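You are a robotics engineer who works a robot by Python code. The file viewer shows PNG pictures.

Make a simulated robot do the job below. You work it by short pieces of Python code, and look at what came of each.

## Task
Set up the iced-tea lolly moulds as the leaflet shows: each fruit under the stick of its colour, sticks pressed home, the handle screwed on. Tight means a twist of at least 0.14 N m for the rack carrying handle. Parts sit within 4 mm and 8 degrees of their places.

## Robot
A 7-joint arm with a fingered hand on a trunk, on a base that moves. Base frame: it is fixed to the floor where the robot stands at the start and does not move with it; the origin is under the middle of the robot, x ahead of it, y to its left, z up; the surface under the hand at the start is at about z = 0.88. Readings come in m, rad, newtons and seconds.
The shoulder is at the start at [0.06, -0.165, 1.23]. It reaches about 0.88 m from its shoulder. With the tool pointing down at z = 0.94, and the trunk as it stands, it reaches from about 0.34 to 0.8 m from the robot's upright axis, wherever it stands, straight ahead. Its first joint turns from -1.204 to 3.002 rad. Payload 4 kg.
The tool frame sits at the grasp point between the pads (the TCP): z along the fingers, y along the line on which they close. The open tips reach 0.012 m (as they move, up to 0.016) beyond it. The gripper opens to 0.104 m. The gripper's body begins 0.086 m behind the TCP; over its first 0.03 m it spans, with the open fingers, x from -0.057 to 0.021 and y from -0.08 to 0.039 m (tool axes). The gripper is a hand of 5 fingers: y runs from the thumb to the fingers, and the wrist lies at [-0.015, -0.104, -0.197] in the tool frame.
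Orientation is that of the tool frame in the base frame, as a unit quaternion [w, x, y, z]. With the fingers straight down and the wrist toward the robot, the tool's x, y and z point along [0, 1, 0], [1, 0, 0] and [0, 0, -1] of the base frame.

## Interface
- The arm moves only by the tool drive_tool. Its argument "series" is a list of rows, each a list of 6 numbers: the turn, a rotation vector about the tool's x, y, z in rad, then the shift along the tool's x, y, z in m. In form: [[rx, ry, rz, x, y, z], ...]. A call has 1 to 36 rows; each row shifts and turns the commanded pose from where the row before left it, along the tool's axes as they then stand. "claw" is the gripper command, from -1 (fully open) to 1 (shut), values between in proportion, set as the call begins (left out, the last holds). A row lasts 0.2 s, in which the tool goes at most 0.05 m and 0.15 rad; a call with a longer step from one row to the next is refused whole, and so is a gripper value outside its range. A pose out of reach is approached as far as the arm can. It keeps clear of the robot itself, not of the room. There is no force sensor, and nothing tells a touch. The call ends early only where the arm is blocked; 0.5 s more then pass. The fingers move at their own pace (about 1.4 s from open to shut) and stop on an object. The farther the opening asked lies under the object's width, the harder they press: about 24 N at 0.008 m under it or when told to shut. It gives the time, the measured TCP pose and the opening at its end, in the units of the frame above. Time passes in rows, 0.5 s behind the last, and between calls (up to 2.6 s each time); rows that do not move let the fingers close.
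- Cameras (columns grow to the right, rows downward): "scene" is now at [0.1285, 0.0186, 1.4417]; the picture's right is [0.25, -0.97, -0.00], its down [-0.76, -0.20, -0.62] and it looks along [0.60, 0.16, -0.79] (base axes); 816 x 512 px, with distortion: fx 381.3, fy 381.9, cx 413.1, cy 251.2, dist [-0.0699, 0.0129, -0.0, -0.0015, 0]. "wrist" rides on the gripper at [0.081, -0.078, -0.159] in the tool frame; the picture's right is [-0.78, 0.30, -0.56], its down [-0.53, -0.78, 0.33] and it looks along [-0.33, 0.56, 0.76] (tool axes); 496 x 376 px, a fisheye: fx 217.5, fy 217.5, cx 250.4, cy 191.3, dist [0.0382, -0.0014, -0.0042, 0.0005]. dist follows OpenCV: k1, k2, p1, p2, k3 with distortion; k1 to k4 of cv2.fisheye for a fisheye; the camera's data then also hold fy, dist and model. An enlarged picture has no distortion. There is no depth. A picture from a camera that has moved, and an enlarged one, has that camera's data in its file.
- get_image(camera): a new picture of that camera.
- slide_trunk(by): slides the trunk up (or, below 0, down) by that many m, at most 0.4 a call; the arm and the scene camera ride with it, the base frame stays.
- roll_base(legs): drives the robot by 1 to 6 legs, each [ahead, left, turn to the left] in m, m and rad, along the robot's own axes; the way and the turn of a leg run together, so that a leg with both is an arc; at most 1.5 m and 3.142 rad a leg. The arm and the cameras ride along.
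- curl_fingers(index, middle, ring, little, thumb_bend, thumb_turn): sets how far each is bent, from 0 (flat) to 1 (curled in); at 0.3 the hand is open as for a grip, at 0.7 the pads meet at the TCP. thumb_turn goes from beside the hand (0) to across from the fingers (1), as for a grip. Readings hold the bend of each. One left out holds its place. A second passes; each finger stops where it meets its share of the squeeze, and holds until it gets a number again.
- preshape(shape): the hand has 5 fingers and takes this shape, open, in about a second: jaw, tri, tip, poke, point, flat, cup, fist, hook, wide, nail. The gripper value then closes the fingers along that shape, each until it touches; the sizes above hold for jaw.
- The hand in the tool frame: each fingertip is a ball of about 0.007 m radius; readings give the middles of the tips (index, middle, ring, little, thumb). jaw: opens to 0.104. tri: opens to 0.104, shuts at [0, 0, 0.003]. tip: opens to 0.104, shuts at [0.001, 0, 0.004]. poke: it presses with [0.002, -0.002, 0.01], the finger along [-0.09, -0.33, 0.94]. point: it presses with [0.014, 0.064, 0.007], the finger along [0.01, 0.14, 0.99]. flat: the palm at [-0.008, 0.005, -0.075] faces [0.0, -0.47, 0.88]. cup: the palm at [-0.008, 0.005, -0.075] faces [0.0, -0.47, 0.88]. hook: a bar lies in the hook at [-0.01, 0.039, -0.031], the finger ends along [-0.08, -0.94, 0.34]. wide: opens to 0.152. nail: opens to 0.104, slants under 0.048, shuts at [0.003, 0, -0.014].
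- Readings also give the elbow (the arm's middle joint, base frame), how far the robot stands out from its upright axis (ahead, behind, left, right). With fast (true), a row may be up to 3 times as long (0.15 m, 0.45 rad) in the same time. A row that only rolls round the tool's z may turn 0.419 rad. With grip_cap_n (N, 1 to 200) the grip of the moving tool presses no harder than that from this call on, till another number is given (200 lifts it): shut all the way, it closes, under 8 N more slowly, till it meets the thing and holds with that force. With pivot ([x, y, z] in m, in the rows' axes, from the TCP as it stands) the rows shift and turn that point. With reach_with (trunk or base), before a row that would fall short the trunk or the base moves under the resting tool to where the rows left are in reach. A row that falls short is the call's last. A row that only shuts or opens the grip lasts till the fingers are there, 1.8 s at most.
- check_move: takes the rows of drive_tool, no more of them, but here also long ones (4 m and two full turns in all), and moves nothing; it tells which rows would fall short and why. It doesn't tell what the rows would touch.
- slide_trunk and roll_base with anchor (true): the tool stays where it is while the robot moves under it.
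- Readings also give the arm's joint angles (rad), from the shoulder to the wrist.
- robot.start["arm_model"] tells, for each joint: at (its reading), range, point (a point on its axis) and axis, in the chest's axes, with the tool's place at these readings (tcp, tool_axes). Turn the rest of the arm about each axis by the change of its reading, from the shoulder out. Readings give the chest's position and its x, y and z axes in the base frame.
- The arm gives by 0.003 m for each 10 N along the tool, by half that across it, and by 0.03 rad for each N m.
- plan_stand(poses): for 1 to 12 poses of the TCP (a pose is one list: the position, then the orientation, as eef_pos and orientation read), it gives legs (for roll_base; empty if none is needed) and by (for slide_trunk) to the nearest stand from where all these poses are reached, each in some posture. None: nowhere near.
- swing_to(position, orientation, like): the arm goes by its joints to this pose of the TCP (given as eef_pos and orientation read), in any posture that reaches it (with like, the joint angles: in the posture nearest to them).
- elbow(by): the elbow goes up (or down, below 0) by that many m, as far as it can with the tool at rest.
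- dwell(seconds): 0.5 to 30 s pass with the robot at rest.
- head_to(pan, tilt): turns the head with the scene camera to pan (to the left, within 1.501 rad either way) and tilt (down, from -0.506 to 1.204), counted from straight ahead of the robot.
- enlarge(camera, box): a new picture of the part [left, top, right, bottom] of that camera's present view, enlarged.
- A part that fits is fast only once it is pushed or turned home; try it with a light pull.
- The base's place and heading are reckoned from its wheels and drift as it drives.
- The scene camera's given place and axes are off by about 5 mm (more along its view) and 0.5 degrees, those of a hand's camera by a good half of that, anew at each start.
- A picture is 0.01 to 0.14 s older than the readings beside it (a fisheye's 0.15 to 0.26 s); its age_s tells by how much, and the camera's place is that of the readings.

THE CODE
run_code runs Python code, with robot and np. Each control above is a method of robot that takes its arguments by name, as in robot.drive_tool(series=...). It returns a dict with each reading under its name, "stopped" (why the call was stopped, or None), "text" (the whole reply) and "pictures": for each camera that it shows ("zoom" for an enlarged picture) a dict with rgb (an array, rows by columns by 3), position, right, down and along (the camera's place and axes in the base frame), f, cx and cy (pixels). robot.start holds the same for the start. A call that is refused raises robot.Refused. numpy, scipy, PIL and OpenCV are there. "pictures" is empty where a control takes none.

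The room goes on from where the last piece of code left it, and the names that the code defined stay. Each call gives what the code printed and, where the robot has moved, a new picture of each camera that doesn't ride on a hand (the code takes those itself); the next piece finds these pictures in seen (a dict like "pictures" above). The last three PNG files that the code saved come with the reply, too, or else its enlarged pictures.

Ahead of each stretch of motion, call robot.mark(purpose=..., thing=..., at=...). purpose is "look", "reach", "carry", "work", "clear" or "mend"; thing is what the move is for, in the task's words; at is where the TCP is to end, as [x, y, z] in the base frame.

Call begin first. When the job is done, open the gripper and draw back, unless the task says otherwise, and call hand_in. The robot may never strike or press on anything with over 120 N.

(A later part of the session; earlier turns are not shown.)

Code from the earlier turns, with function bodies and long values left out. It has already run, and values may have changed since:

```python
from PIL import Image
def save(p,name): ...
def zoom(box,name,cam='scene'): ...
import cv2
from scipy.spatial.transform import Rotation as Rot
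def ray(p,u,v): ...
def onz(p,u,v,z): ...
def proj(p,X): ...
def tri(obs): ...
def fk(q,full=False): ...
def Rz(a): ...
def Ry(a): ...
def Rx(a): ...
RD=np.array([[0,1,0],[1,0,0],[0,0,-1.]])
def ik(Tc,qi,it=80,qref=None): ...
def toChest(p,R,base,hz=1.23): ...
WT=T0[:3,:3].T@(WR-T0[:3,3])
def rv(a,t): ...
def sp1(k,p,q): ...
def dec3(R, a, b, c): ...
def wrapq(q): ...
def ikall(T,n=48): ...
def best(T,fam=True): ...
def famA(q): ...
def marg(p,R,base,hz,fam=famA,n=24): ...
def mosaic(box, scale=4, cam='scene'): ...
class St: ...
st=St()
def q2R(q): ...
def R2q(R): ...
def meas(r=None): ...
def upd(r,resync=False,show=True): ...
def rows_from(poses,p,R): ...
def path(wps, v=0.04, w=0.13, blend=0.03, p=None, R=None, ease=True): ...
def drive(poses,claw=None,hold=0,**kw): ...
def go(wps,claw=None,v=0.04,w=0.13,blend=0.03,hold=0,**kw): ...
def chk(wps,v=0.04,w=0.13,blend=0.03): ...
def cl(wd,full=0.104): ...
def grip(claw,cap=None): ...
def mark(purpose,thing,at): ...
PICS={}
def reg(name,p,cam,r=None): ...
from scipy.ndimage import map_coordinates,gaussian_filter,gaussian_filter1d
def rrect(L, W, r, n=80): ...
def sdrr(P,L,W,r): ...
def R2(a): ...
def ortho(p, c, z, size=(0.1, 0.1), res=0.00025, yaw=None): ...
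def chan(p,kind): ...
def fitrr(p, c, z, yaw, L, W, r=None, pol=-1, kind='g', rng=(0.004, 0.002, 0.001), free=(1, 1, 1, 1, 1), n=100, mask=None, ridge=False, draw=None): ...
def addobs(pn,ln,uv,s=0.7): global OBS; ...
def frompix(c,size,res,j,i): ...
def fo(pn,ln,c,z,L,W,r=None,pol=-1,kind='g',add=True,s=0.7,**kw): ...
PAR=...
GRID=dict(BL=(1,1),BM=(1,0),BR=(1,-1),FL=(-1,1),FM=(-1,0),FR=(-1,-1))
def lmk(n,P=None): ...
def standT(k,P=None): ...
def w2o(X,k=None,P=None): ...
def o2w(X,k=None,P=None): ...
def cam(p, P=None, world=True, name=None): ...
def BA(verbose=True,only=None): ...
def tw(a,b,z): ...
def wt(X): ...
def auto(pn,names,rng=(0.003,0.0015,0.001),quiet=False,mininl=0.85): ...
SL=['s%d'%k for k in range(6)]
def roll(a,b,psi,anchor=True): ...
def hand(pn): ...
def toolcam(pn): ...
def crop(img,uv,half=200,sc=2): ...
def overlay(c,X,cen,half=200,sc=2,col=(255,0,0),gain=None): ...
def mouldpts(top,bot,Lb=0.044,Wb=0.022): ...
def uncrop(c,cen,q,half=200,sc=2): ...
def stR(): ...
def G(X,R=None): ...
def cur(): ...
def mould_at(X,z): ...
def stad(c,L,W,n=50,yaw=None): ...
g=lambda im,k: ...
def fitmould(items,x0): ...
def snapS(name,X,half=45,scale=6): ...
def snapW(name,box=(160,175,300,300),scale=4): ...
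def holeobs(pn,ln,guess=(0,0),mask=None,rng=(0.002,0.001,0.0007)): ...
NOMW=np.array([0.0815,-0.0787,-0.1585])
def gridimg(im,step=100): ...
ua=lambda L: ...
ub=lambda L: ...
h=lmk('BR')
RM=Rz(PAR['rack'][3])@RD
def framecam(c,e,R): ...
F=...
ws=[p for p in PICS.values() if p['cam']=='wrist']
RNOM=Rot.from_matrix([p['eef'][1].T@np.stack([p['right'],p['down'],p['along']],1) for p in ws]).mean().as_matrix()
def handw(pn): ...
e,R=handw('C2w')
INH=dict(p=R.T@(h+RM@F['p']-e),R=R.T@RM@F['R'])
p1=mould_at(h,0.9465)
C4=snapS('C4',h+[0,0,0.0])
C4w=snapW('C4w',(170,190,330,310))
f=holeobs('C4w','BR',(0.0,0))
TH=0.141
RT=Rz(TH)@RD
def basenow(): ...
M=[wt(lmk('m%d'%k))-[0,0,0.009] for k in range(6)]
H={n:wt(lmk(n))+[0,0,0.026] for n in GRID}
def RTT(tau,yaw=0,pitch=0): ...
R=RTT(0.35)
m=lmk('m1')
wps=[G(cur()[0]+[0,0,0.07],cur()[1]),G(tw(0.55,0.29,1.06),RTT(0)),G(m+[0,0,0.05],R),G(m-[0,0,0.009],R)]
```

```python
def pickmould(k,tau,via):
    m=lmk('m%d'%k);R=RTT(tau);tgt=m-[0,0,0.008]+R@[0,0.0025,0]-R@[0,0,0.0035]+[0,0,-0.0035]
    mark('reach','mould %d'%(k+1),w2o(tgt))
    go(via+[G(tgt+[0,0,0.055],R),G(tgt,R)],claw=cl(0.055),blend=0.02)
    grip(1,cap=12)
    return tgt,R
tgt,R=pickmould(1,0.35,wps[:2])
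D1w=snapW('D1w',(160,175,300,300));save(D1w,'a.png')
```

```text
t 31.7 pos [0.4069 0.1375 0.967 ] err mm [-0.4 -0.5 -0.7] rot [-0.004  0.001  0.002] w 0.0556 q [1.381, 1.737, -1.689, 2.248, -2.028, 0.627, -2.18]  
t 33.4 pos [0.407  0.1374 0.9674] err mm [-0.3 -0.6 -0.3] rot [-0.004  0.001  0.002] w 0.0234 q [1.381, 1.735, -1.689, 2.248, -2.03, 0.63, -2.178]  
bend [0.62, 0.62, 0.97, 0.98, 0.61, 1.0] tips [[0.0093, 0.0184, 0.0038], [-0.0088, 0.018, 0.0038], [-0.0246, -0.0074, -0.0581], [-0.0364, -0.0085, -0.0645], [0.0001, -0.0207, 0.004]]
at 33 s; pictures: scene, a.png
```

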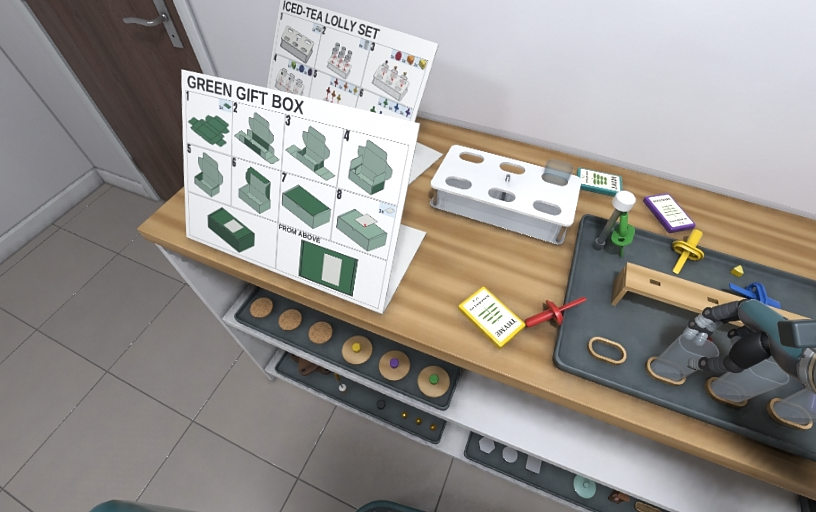

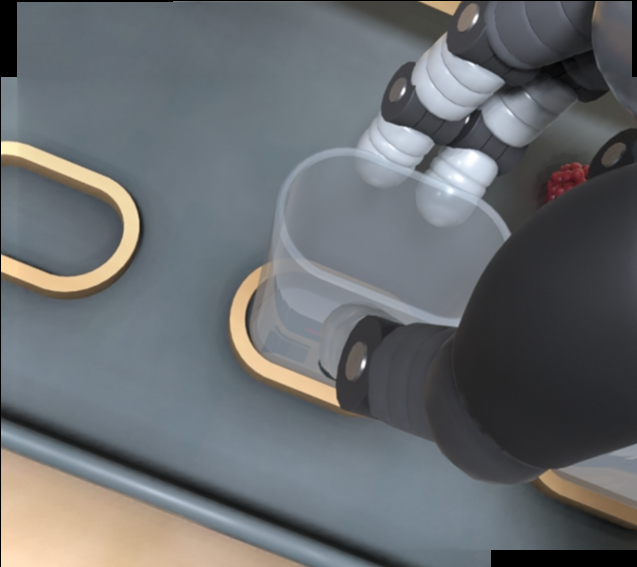

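```python
D1=reg('D1',mosaic([425,135,815,420],4),'scene');print(auto('D1',['BL','BM','FL','FM','FR','s0','s1'],quiet=True));BA(False,only=['n_D1'])
def setinh(k):
    e,R=cur();m=lmk('m%d'%k);global INH
    INH=dict(p=R.T@(m-[0,0,0.09]-e)+[0,0.0005,0],R=R.T@RT)
def carrymould(k,hn,extra=[]):
    global h
    h=lmk(hn);m=lmk('m%d'%k);mark('carry','mould %d'%(k+1),mould_at(h,0.888)[0])
    a=wt(m)
    wps=[mould_at(m,0.925),mould_at(tw(0.44,a[1]+0.05,0),0.975)]+extra+[mould_at(tw(0.52,0.30,0),0.99),mould_at(h,0.992),mould_at(h,0.948)]
    return wps
setinh(1);wps=carrymould(1,'FL');chk(wps);go(wps,blend=0.02)
def lookmould(nm):
    a=snapS(nm,h+[0,0,0.04]);b=snapW(nm+'w',(150,175,310,310))
    auto(nm,[n for n in GRID if n not in FULL and n!=hn_],quiet=True)
    return a,b
FULL={'BR'};hn_='FL'
E1,E1w=lookmould('E1');save(E1,'a.png');save(E1w,'b.png')
```

```text
['BL', 'BM', 'FL', 'FM', 'FR', 's0', 's1']
every row is in reach
fingertips at the last pose, as now bent (base frame): [[0.583, 0.581, 1.028], [0.585, 0.564, 1.022], [0.565, 0.525, 1.075], [0.566, 0.512, 1.077], [0.546, 0.567, 1.026]]
t 37.1 pos [0.565  0.5694 1.0302] err mm [-1.   1.9  0.4] rot [-0.005 -0.001  0.003] w 0.0219 q [1.539, 0.339, -1.583, 1.379, -2.152, 1.047, -1.682]
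at 37 s; pictures: scene, a.png, b.png
```

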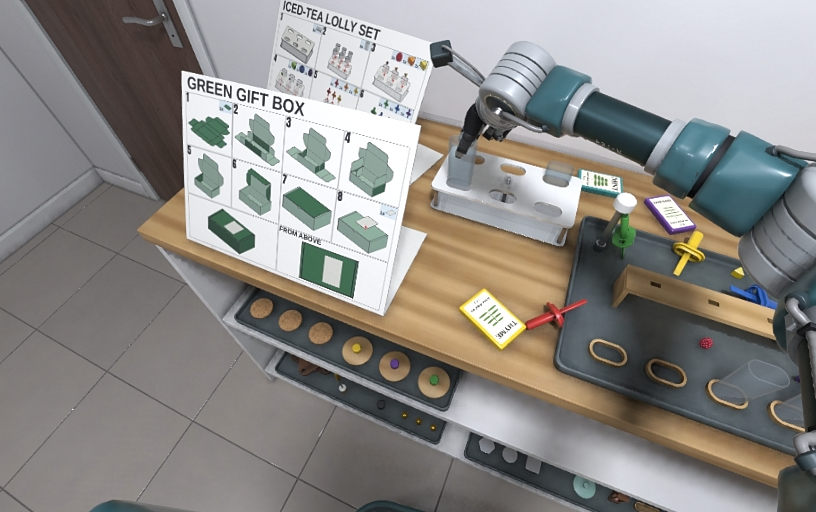

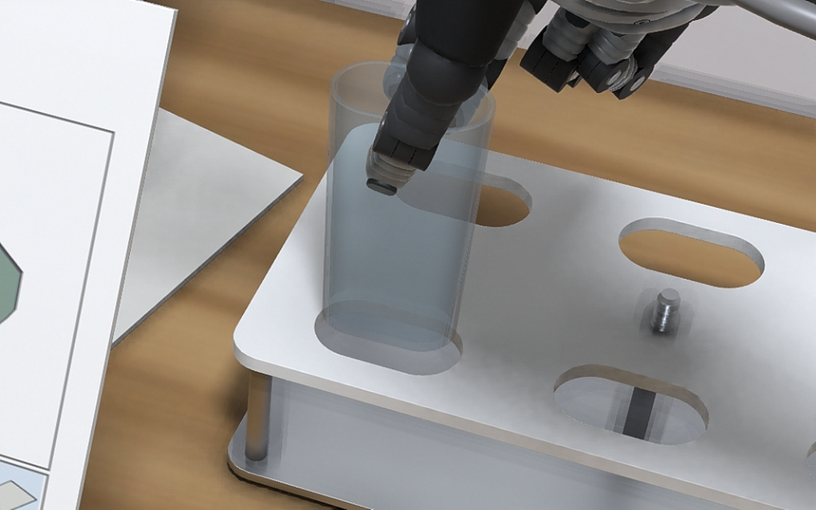

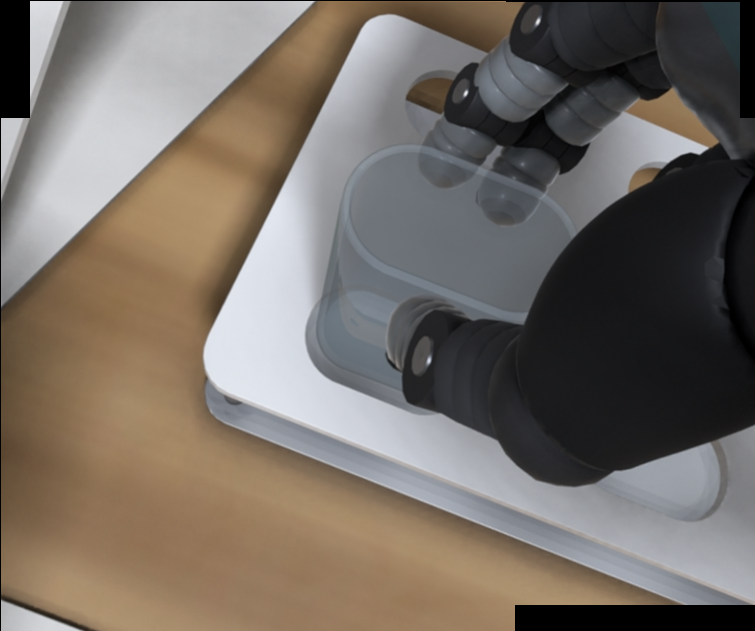

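```python
def edgesearch(c,uv,nrm,r,dark=45):
    im=c.setdefault('_rgbf',None)
    if im is None: im=c['_rgbf']=gaussian_filter(np.asarray(c['rgb']).astype(np.float32),(0.8,0.8,0))
    ts=np.arange(-r-2,r+2.01,0.25);Q=uv[:,None]+ts[None,:,None]*nrm[:,None]
    I=np.stack([map_coordinates(im[...,k],[Q[...,1],Q[...,0]],order=1,mode='constant',cval=0) for k in range(3)],-1)
    D=np.linalg.norm(gaussian_filter1d(I,2,axis=1,order=1,mode='nearest'),axis=2)*4
    D[:,np.abs(ts)>r]=0;Dw=np.minimum(D,8)*(1-0.3*(ts/r)**2)+0.01*D
    j=Dw.argmax(1);k=np.arange(len(j))
    ok=(I.mean(2).min(1)>dark)&(D[k,j]>1.5)
    return Q[k,j],ok
def mouldedges(c,x):
    R=Rot.from_rotvec(x[3:]).as_matrix();o=R.T@(c['position']-x[:3]);out=[]
    P,N=rrect(0.0518,0.0298,0.0149,64);Pb,Nb=rrect(0.046,0.024,0.012,64)
    def W(P,z): return np.c_[P,np.broadcast_to(z,len(P))]@R.T+x[:3]
    def nn(P,N,z):
        a=proj(c,W(P,z));T=np.c_[-N[:,1],N[:,0]];b=proj(c,W(P+T*1e-4,z))-a;b/=np.linalg.norm(b,axis=1)[:,None];return a,np.c_[b[:,1],-b[:,0]]
    face=((o[:2]-P)*N).sum(1)+0.032*o[2]
    k=face<0;out.append((0,*nn(P[k],N[k],0)))
    k=(((o[:2]-Pb)*Nb).sum(1)+0.032*(o[2]-0.09))>0.02;out.append((1,*nn(Pb[k],Nb[k],0.09)))
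    for i in np.where(np.sign(face)!=np.sign(np.roll(face,1)))[0]:
        zs=np.linspace(0.008,0.082,12);a=proj(c,W(P[i]-N[i]*0.0029*zs[:,None]/0.09,zs));t=a[-1]-a[0];t/=np.linalg.norm(t);out.append((2,a,np.tile([t[1],-t[0]],(12,1))))
    return out
def automould(cams,x,rs=(0.002,0.0012,0.0007)):
    import io,contextlib
    for r in rs:
        items=[]
        for c in cams:
            px=r*c['f']/np.linalg.norm(c['position']-x[:3])
            for k,uv,n in mouldedges(c,x):
                if len(uv)==0: continue
                q,ok=edgesearch(c,uv,n,max(px,2));items.append((c,k,q[ok]))
        with contextlib.redirect_stdout(io.StringIO()): F=fitmould(items,x)
        x=np.r_[F['p']-F['R']@[0,0,0.09],Rot.from_matrix(F['R']).as_rotvec()]
    ims=[]
    for c in cams:
        im,f=crop(c['rgb'],proj(c,x[:3]+F['R']@[0,0,0.045])[0],200,2.2);im=g(im,1.6)
        for k,uv,n in mouldedges(c,x):
            for q in f(uv): cv2.circle(im,(int(round(q[0])),int(round(q[1]))),1,(255,0,0),-1)
        for q in f(proj(c,np.c_[rrect(0.052,0.0298,0.0149,50)[0],np.zeros(50)])): cv2.circle(im,(int(round(q[0])),int(round(q[1]))),1,(0,160,0),-1)
        ims.append(im)
    Image.fromarray(np.hstack(ims)).save('c.png')
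    print('bottom mm',(F['p']*1000).round(1),'rot',x[3:]);return F
def holeobs2(pn,ln):
    c=cam(pn);X=lmk(ln);yaw=PAR['rack'][3]+np.pi/2;im=chan(c,'g')
    def mask(P,N):
        uv=proj(c,np.c_[(P+N*0.002)@R2(yaw).T+X[:2],np.full(len(P),X[2])]);return map_coordinates(im,[uv[:,1],uv[:,0]],order=1)>70
    f=fitrr(c,X,X[2],yaw,0.0521,0.0299,None,1,rng=(0.002,0.001,0.0007),mask=mask,free=(1,1,0,0,0))
    print(pn,ln,((f['x'][:2]-X[:2])*1000).round(1),round(f['inl'],2))
    if f['inl']>0.6: addobs(pn,ln,f['uv'],1.0)
def measmould(nm):
    global INH,RM
    holeobs2(nm+'w',hn_);BA(False,only=['n_'+nm,'n_'+nm+'w']);RM=Rz(PAR['rack'][3])@RD
    e,R=handw(nm+'w');Rm=RM.T@R@INH['R'];pb=RM.T@(e+R@INH['p']-h)
    F=automould([framecam(cam(n),h,RM) for n in (nm,nm+'w')],np.r_[pb-Rm@[0,0,0.09],Rot.from_matrix(Rm).as_rotvec()])
    print('hand minus command mm',((e-cur()[0])*1000).round(1))
    return F,dict(p=R.T@(h+RM@F['p']-e),R=R.T@RM@F['R']),e-cur()[0]
F,INH2,derr=measmould('E1');print(INH['p'],INH2['p'])
```

```text
E1w FL [-1.3 -0.1] 0.79
bottom mm [ 0.8 -0.6 -8. ] rot [-0.0137 -0.0129 -0.0088]
hand minus command mm [-0.4  2.  -0.3]
[-0.0269 -0.002   0.0772] [-0.0271 -0.0025  0.0747]
at 37 s; pictures: c.png
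```

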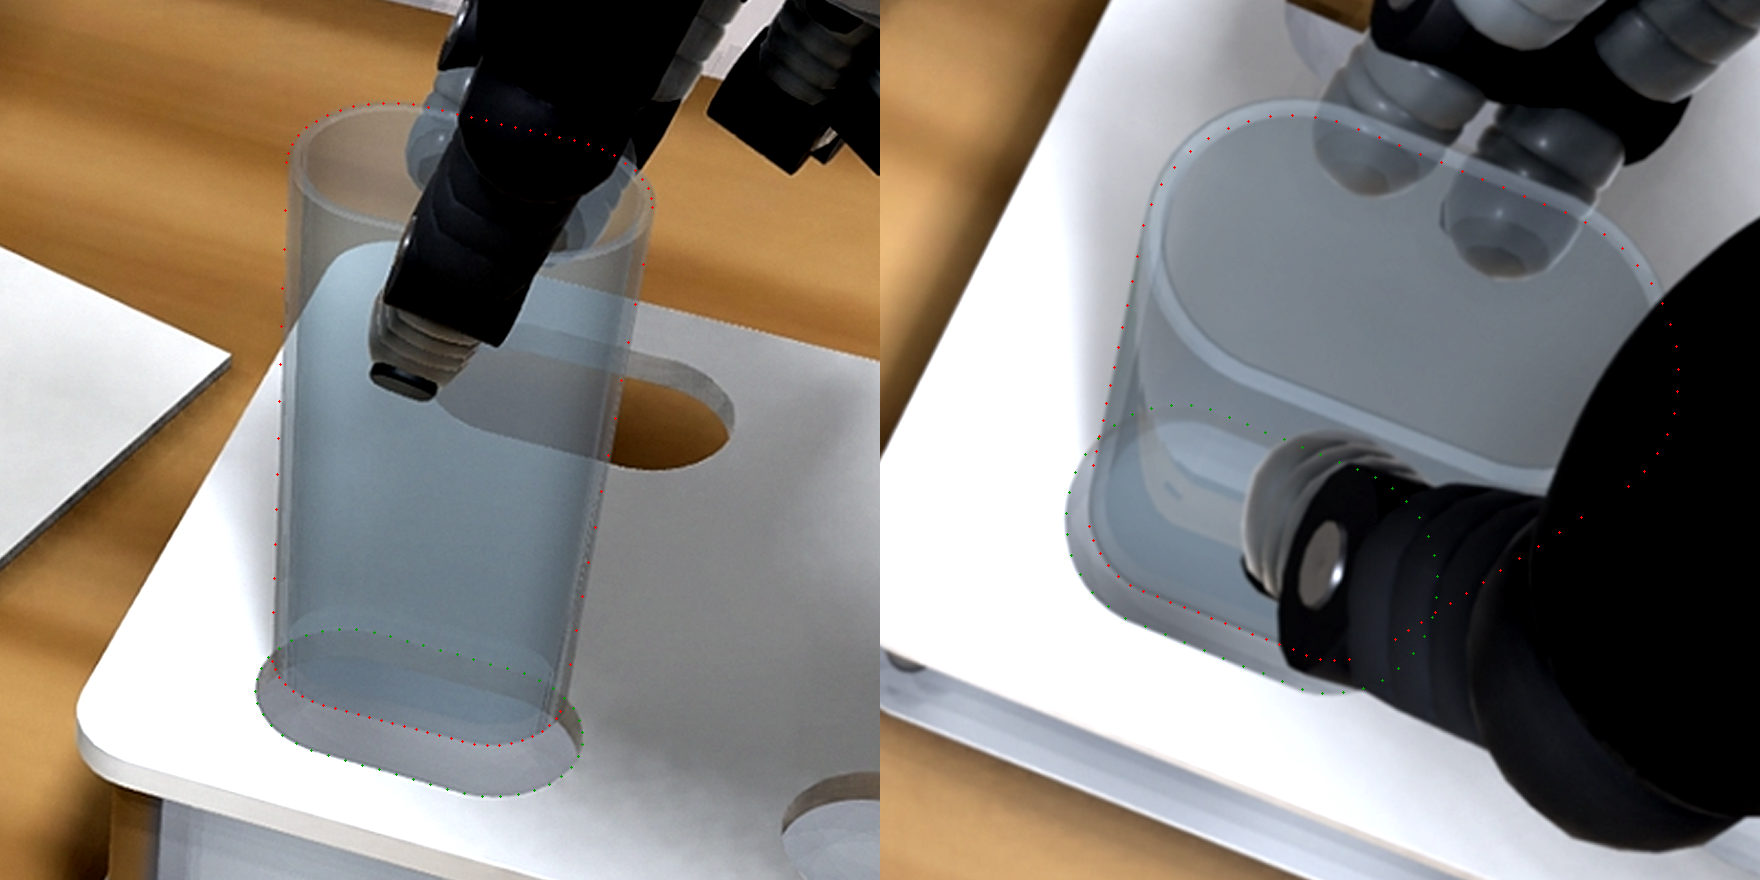

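```python
def lower(F,z_in=0.012):
    d=stR()@RM@np.array([-F['p'][0],-F['p'][1],0]);hgt=-F['p'][2]
    p0=st.p+d
    go([(p0-[0,0,min(0.003,hgt/2)],None),(p0-[0,0,hgt+z_in],None)],v=0.005,blend=0.0005)
    return p0-[0,0,hgt+h[2]-0.8875]
pend=lower(F,0.008)
E2w=snapW('E2w',(160,190,290,300));save(E2w,'a.png')
E2=snapS('E2',h+[0,0,0.02]);save(E2,'b.png')
```

```text
t 38.5 pos [0.567  0.5684 1.014 ] err mm [0.2 1.6 0.2] rot [-0.005 -0.001  0.003] w 0.0219 q [1.515, 0.342, -1.595, 1.375, -2.175, 1.025, -1.674]
at 38 s; pictures: scene, a.png, b.png
```

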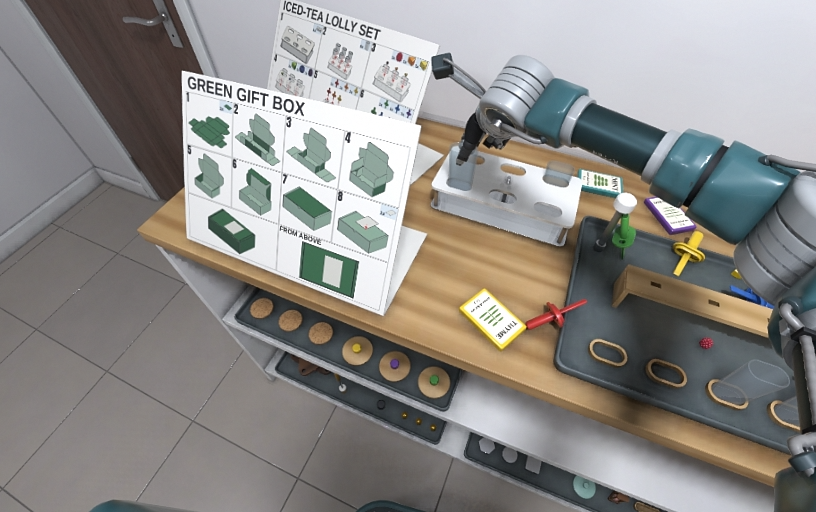

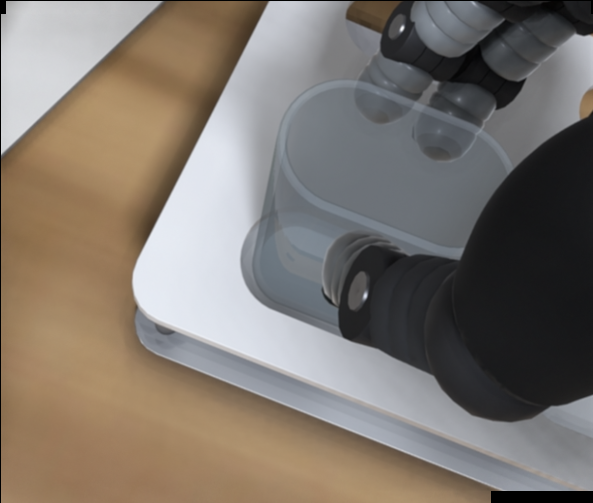

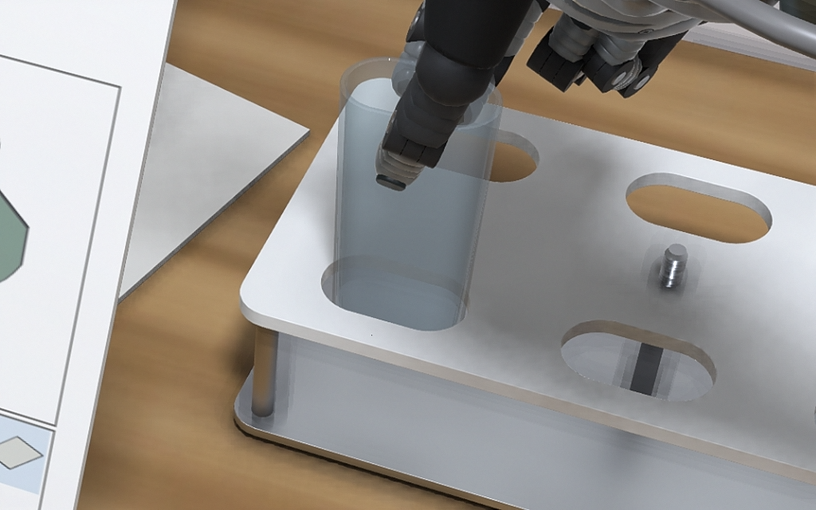

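```python
E2r=reg('E2r',dict(seen['scene']),'scene')
Xc,e=tri([(toolcam('S0r'),188,63),(toolcam('S1r'),576,110),(toolcam('E2r'),443,66)]);print('camera body (tool)',Xc,e)
L2c=tri([(cam('S0r'),62,132),(cam('S1r'),418,124)])[0];L1c=tri([(cam('S0r'),125,52),(cam('S1r'),437,44)])[0];print(wt(L2c),wt(L1c))
R=cur()[1];pe=o2w(pend);print('at the end',wt(pe+R@Xc),np.linalg.norm(pe+R@Xc-L2c),'wrist',wt(pe+R@WT))
p=mosaic([410,30,590,150],5);reg('E2m',p,'scene');im=p['rgb'].copy();c=toolcam('E2m')
J7=np.array([0,0.602,0.798])
for X,r in [(Xc,0.028),(WT,0.05),(WT-0.035*J7,0.05),(WT+0.06*J7,0.045),(NOMW,0.005)]:
    q=proj(c,X)[0];cv2.circle(im,(int(q[0]),int(q[1])),int(c['f']*r/((X-c['position'])@c['along'])),(255,0,0),1)
Image.fromarray(im).save('a.png')
```

```text
camera body (tool) [ 0.0839 -0.0846 -0.1722] [0.00045998628953637573, 0.0005779031361866074, 0.0009578069551726617]
[0.5053 0.5267 1.1442] [0.7496 0.5911 1.1415]
at the end [0.5536 0.512  1.1578] 0.052336443100734244 wrist [0.5338 0.4106 1.1474]
at 38 s; pictures: a.png
```

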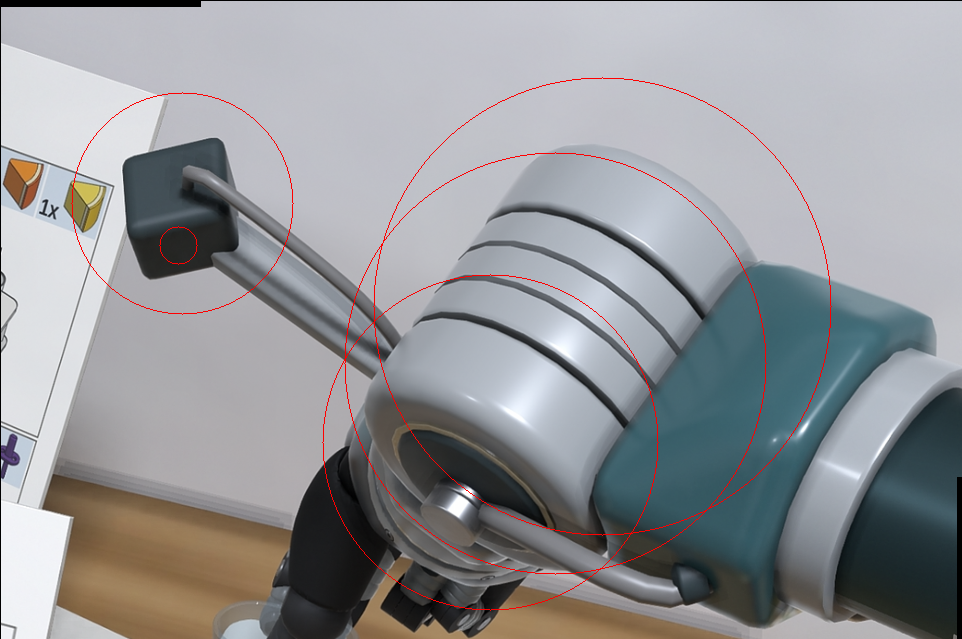

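```python
go([(pend,None)],v=0.012)
print(st.r['fingertips'])
mark('clear','mould 2',st.p+[0,0,0.06]);grip(cl(0.055))
E3=snapS('E3',h);save(E3,'a.png')
FULL.add('FL')
```

```text
t 39.8 pos [0.5673 0.5676 0.9675] err mm [0.5 0.8 0.2] rot [-0.004  0.001  0.003] w 0.0222 q [1.445, 0.332, -1.627, 1.342, -2.244, 0.956, -1.644]  
[[0.0086, 0.0173, 0.0049], [-0.0082, 0.0169, 0.0037], [-0.0246, -0.0032, -0.0664], [-0.0369, -0.005, -0.0712], [0.0011, -0.0211, 0.0027]]
t 41.7 pos [0.5676 0.5663 0.9652] err mm [ 0.8 -0.5 -2.1] rot [-0.004  0.001  0.003] w 0.0547 q [1.443, 0.332, -1.628, 1.346, -2.246, 0.958, -1.641]  
bend [0.49, 0.49, 0.95, 0.97, 0.49, 1.0] tips [[0.0092, 0.0344, 0.0041], [-0.0084, 0.0344, 0.0038], [-0.0238, -0.0073, -0.055], [-0.0363, -0.0083, -0.0628], [-0.0006, -0.0362, 0.0027]]
at 42 s; pictures: scene, a.png
```

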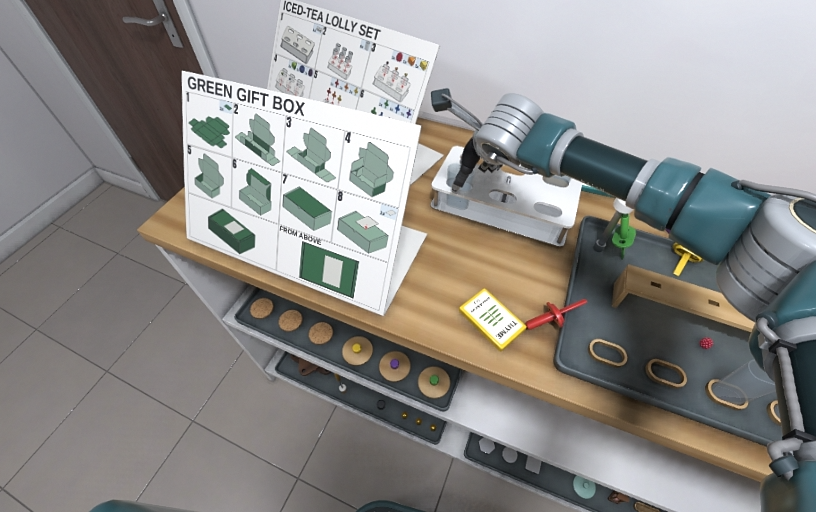

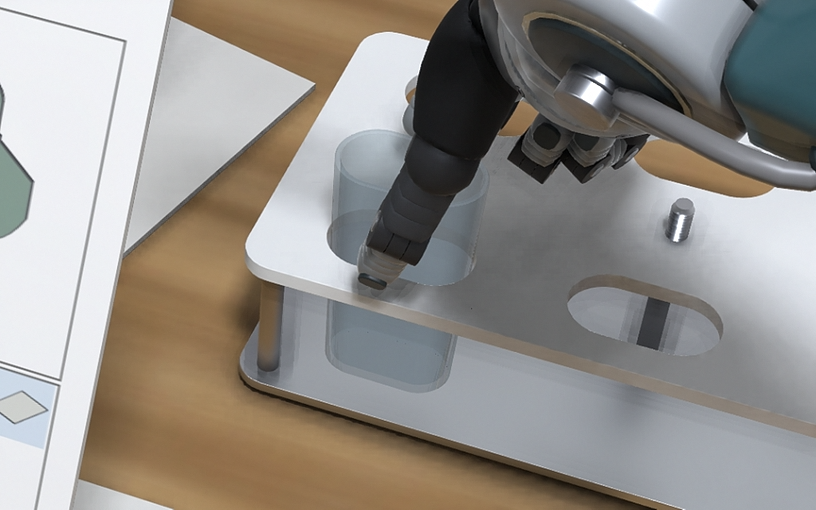

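```python
def outvia():
    e,R=cur();return [G(e+[0,0,0.055],R),G(tw(0.53,0.28,1.045),R)]
tgt,R=pickmould(2,0.25,outvia())
assert 0.019<st.r['width']<0.027
setinh(2);hn_='BL';wps=carrymould(2,hn_);chk(wps);go(wps,blend=0.02)
a,b=lookmould('F1');F,INH2,derr=measmould('F1');print(INH['p'],INH2['p'])
```

```text
t 45.8 pos [0.418  0.052  0.9679] err mm [-0.7  0.9  0.1] rot [-0.001 -0.001 -0.   ] w 0.0547 q [1.424, 1.847, -1.695, 2.117, -1.798, 0.642, -2.562]  
t 47.5 pos [0.4175 0.0518 0.9678] err mm [-1.2  0.7 -0. ] rot [-0.001 -0.001 -0.   ] w 0.0237 q [1.424, 1.848, -1.696, 2.117, -1.799, 0.642, -2.56]  
bend [0.63, 0.63, 0.96, 0.97, 0.59, 1.0] tips [[0.0085, 0.0163, 0.0037], [-0.008, 0.0175, 0.0029], [-0.0248, -0.006, -0.0569], [-0.0367, -0.0073, -0.0641], [0.0001, -0.0218, 0.0028]]
every row is in reach
fingertips at the last pose, as now bent (base frame): [[0.664, 0.591, 1.027], [0.668, 0.574, 1.024], [0.648, 0.54, 1.078], [0.648, 0.528, 1.082], [0.628, 0.577, 1.025]]
t 52.0 pos [0.6477 0.578  1.0296] err mm [-1.6 -0.7 -0.3] rot [-0.001 -0.001 -0.   ] w 0.0215 q [1.534, 0.131, -1.534, 0.871, -2.039, 1.005, -2.053]  
F1w BL [-1.   0.8] 0.94
bottom mm [-2.3 -0.6 -6. ] rot [-0.0064 -0.0143 -0.0317]
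hand minus command mm [-0.8 -0.1 -0.6]
[-0.0194 -0.002   0.0796] [-0.0215 -0.0019  0.0784]
at 52 s; pictures: scene, c.png
```

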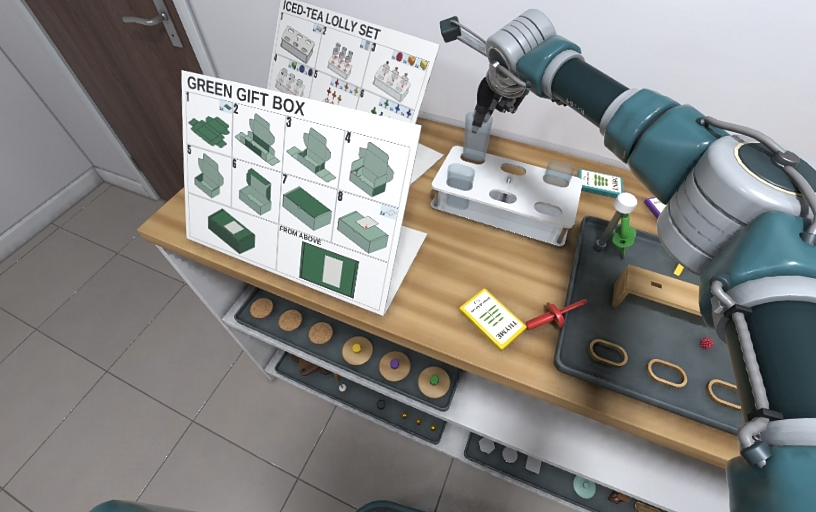

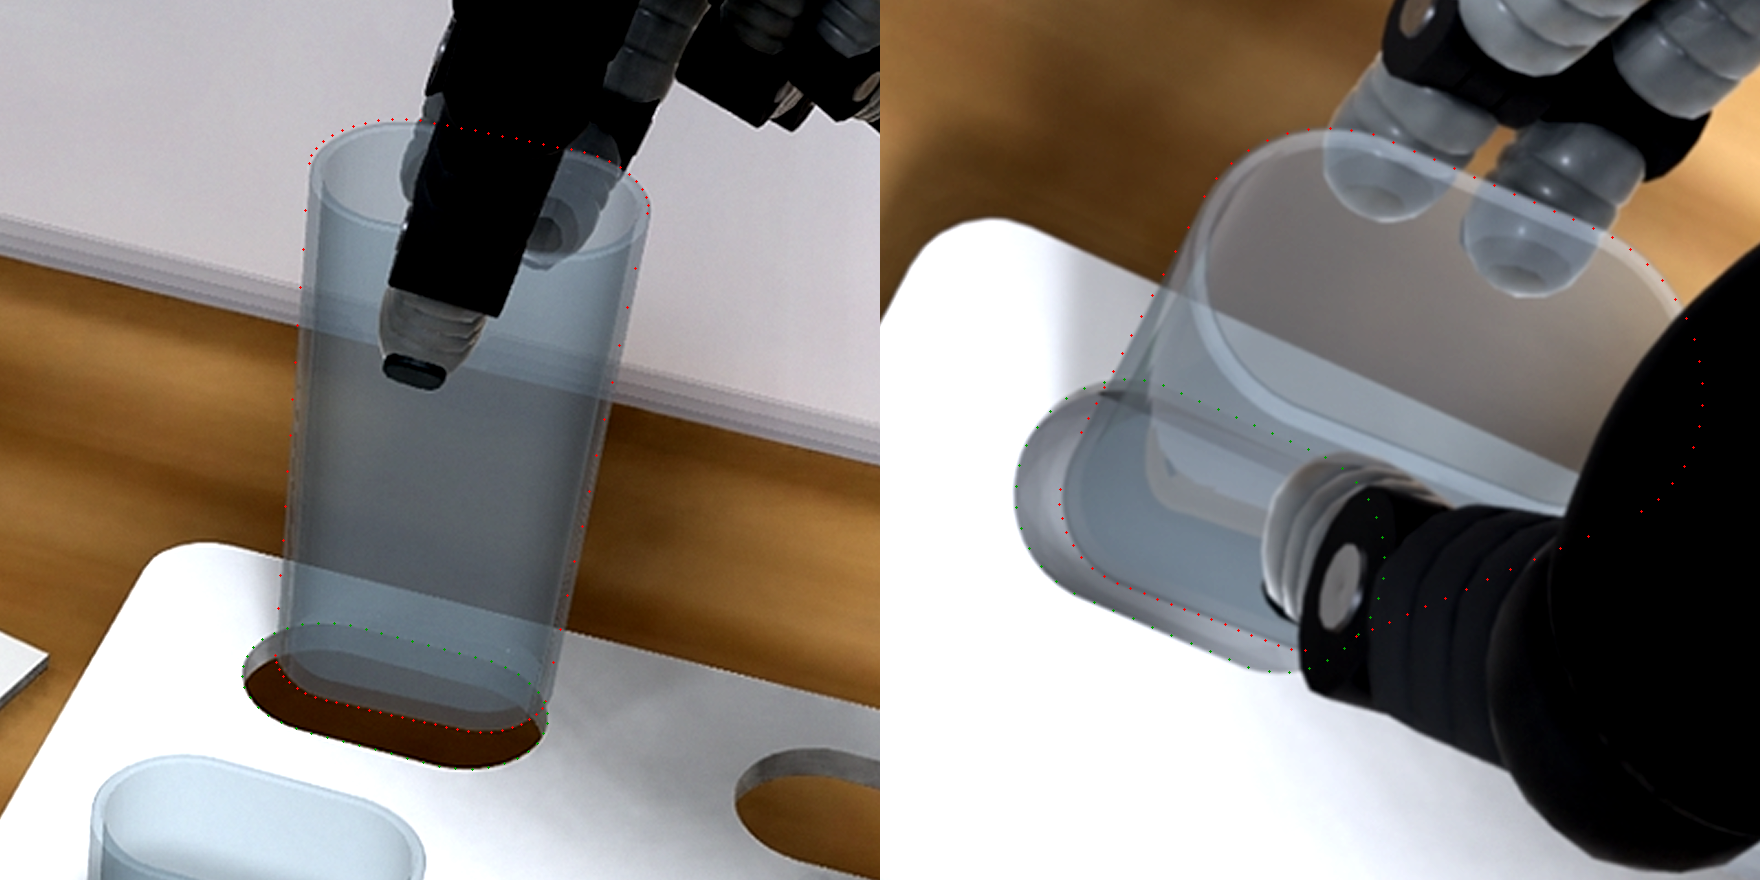

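```python
def lower(F,z_in=0.008):
    Rs=stR();dR=Rs@RM@F['R'].T@RM.T@Rs.T
    foot=w2o(h+RM@F['p']);hgt=-F['p'][2]
    p0=w2o(h+[0,0,hgt])+dR@(st.p-foot);R0=dR@st.R
    go([(p0-[0,0,max(hgt-0.004,0)],R0),(p0-[0,0,hgt+z_in],R0)],v=0.0045,w=0.04,blend=0.0005)
    return p0-[0,0,hgt+h[2]-0.888]
def both(nm):
    a=snapS(nm,h+[0,0,0.03]);b=snapW(nm+'w',(160,190,290,300))
    Image.fromarray(np.hstack([a['rgb'],cv2.resize(b['rgb'],(600,a['rgb'].shape[0]))])).save('a.png')
pend=lower(F);both('F2')
```

```text
t 53.3 pos [0.65   0.5811 1.015 ] err mm [-0.4  1.2 -0.9] rot [ 0.  0. -0.] w 0.0215 q [1.513, 0.115, -1.541, 0.841, -2.051, 0.988, -2.019]
at 53 s; pictures: scene, a.png
```

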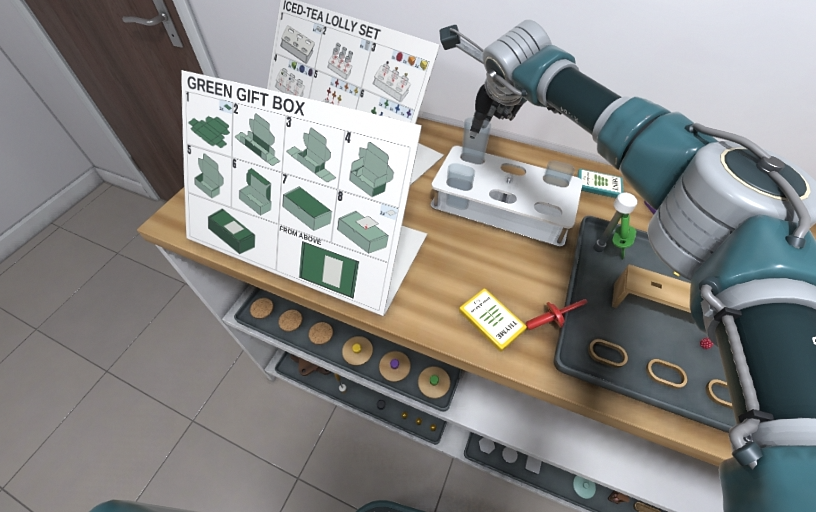

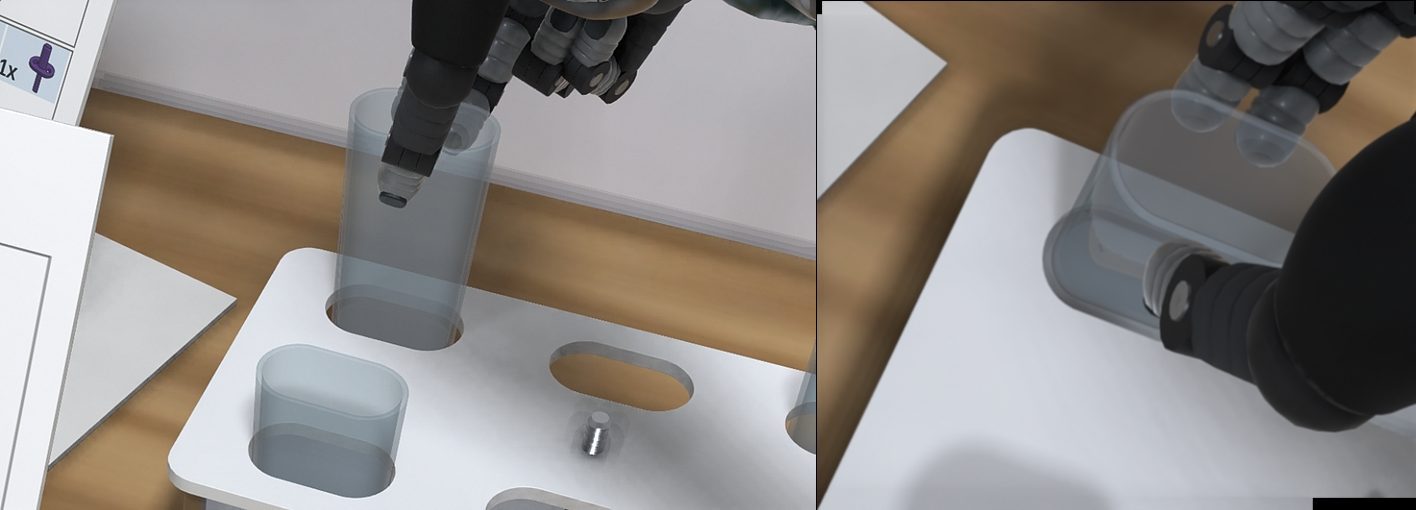

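```python
def seat(pend,k):
    go([(pend,None)],v=0.012)
    e=np.array(st.r['eef_pos'])-st.p
    assert np.linalg.norm(e)<0.0035,e
    mark('clear','mould %d'%(k+1),st.p+[0,0,0.055]);grip(cl(0.052));FULL.add(hn_)
seat(pend,2)
def pickmould(k,tau,via,dz=0.002):
    m=lmk('m%d'%k);R=RTT(tau);tgt=m-[0,0,0.0115-dz]+R@[0,0.0025,-0.0035]
    mark('reach','mould %d'%(k+1),w2o(tgt))
    wps=via+[G(tgt+[0,0,0.055],R),G(tgt,R)]
    r=chk(wps);assert 'every row is in reach' in r['text']
    go(wps,claw=cl(0.055),blend=0.02)
    grip(1,cap=12);assert 0.019<st.r['width']<0.027
    setinh(k)
pickmould(3,-0.05,outvia())
Q=robot.get_image(camera='wrist')['pictures']['wrist'];Image.fromarray(Q['rgb']).resize((992,752)).save('a.png')
```

```text
t 54.6 pos [0.6514 0.5807 0.9698] err mm [ 1.   0.8 -0.1] rot [ 0.  0. -0.] w 0.0215 q [1.449, 0.099, -1.569, 0.803, -2.082, 0.916, -2.004]  
t 56.3 pos [0.6504 0.5807 0.9682] err mm [ 0.   0.8 -1.7] rot [ 0.  0. -0.] w 0.0515 q [1.447, 0.103, -1.571, 0.808, -2.086, 0.915, -2.0]  
bend [0.49, 0.5, 0.96, 0.96, 0.51, 1.0] tips [[0.0094, 0.0328, 0.0038], [-0.0095, 0.0328, 0.0044], [-0.0251, -0.0063, -0.0562], [-0.0354, -0.008, -0.0626], [0.0002, -0.0343, 0.0035]]
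every row is in reach
fingertips at the last pose, as now bent (base frame): [[0.462, -0.022, 0.965], [0.464, -0.04, 0.966], [0.427, -0.057, 1.027], [0.427, -0.068, 1.033], [0.397, -0.039, 0.966]]
t 61.0 pos [ 0.4319 -0.0324  0.9688] err mm [ 1.8  2.8 -1.2] rot [-0.004  0.003 -0.001] w 0.0546 q [1.484, 1.874, -1.695, 2.053, -1.983, 0.796, -2.667]  
t 62.7 pos [ 0.4322 -0.0327  0.9685] err mm [ 2.1  2.5 -1.5] rot [-0.004  0.003 -0.001] w 0.0236 q [1.482, 1.873, -1.695, 2.051, -1.983, 0.794, -2.667]  
bend [0.64, 0.63, 0.96, 0.97, 0.58, 1.0] tips [[0.0092, 0.0141, 0.004], [-0.0088, 0.0159, 0.0044], [-0.0251, -0.007, -0.0565], [-0.0361, -0.0082, -0.0631], [0.0003, -0.0236, 0.0023]]
at 63 s; pictures: scene, a.png
```

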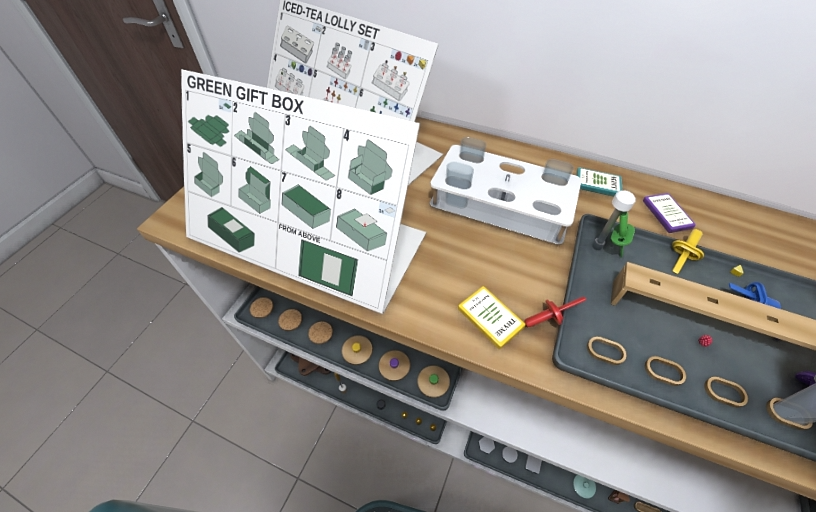

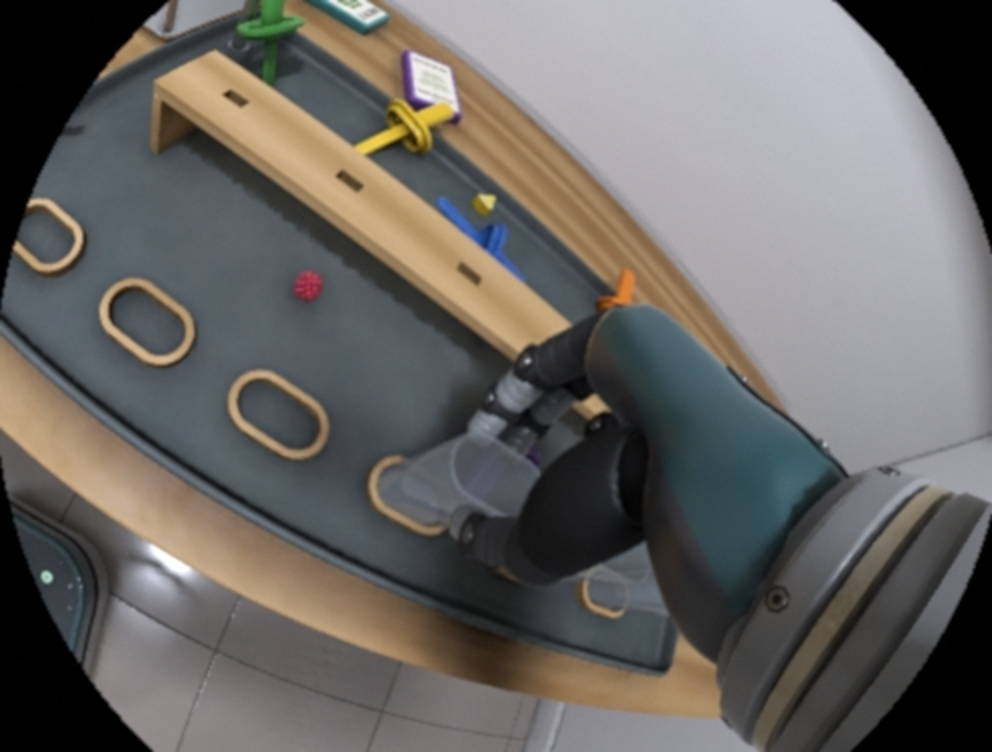

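```python
H0w=reg('H0w',mosaic([130,40,330,260],4,'wrist'),'wrist');save(H0w,'b.png');print(auto('H0w',SL))
def setinh(k):
    e=o2w(meas()[0]);R=cur()[1];m=lmk('m%d'%k);global INH
    INH=dict(p=R.T@(m-[0,0,0.0895]-e),R=R.T@RT)
setinh(3);hn_='FM';wps=carrymould(3,hn_);r=chk(wps);go(wps,blend=0.02)
a,b=lookmould('H1');F,INH2,derr=measmould('H1');print(INH['p'],INH2['p'])
```

```text
H0w s1 [ 0.8 -0.1] [1.7133 0.0162 0.008 ] 1.0 
H0w s2 [0.9 0. ] [1.7145 0.0163 0.008 ] 0.99 
H0w s3 [-0.6  1.2] [1.2031 0.0123 0.0097] 0.58 rejected
H0w s4 [ 2.9 -2. ] [1.6422 0.0143 0.0111] 0.54 rejected
['s1', 's2']
every row is in reach
fingertips at the last pose, as now bent (base frame): [[0.592, 0.498, 1.024], [0.596, 0.481, 1.025], [0.575, 0.465, 1.086], [0.575, 0.454, 1.094], [0.556, 0.483, 1.026]]
t 67.0 pos [0.5791 0.4867 1.0316] err mm [-0.3 -0.4  1.6] rot [-0.001 -0.002 -0.001] w 0.0216 q [1.573, 0.356, -1.567, 1.389, -2.196, 1.379, -1.922]  
H1w FM [ 0.7 -0.5] 0.77
bottom mm [-1.2  0.2 -8.2] rot [-0.0039 -0.0075 -0.0394]
hand minus command mm [-0.5 -0.2  2.4]
[ 0.0017 -0.0049  0.0821] [ 0.0007 -0.0043  0.0823]
at 67 s; pictures: scene, b.png, c.png
```

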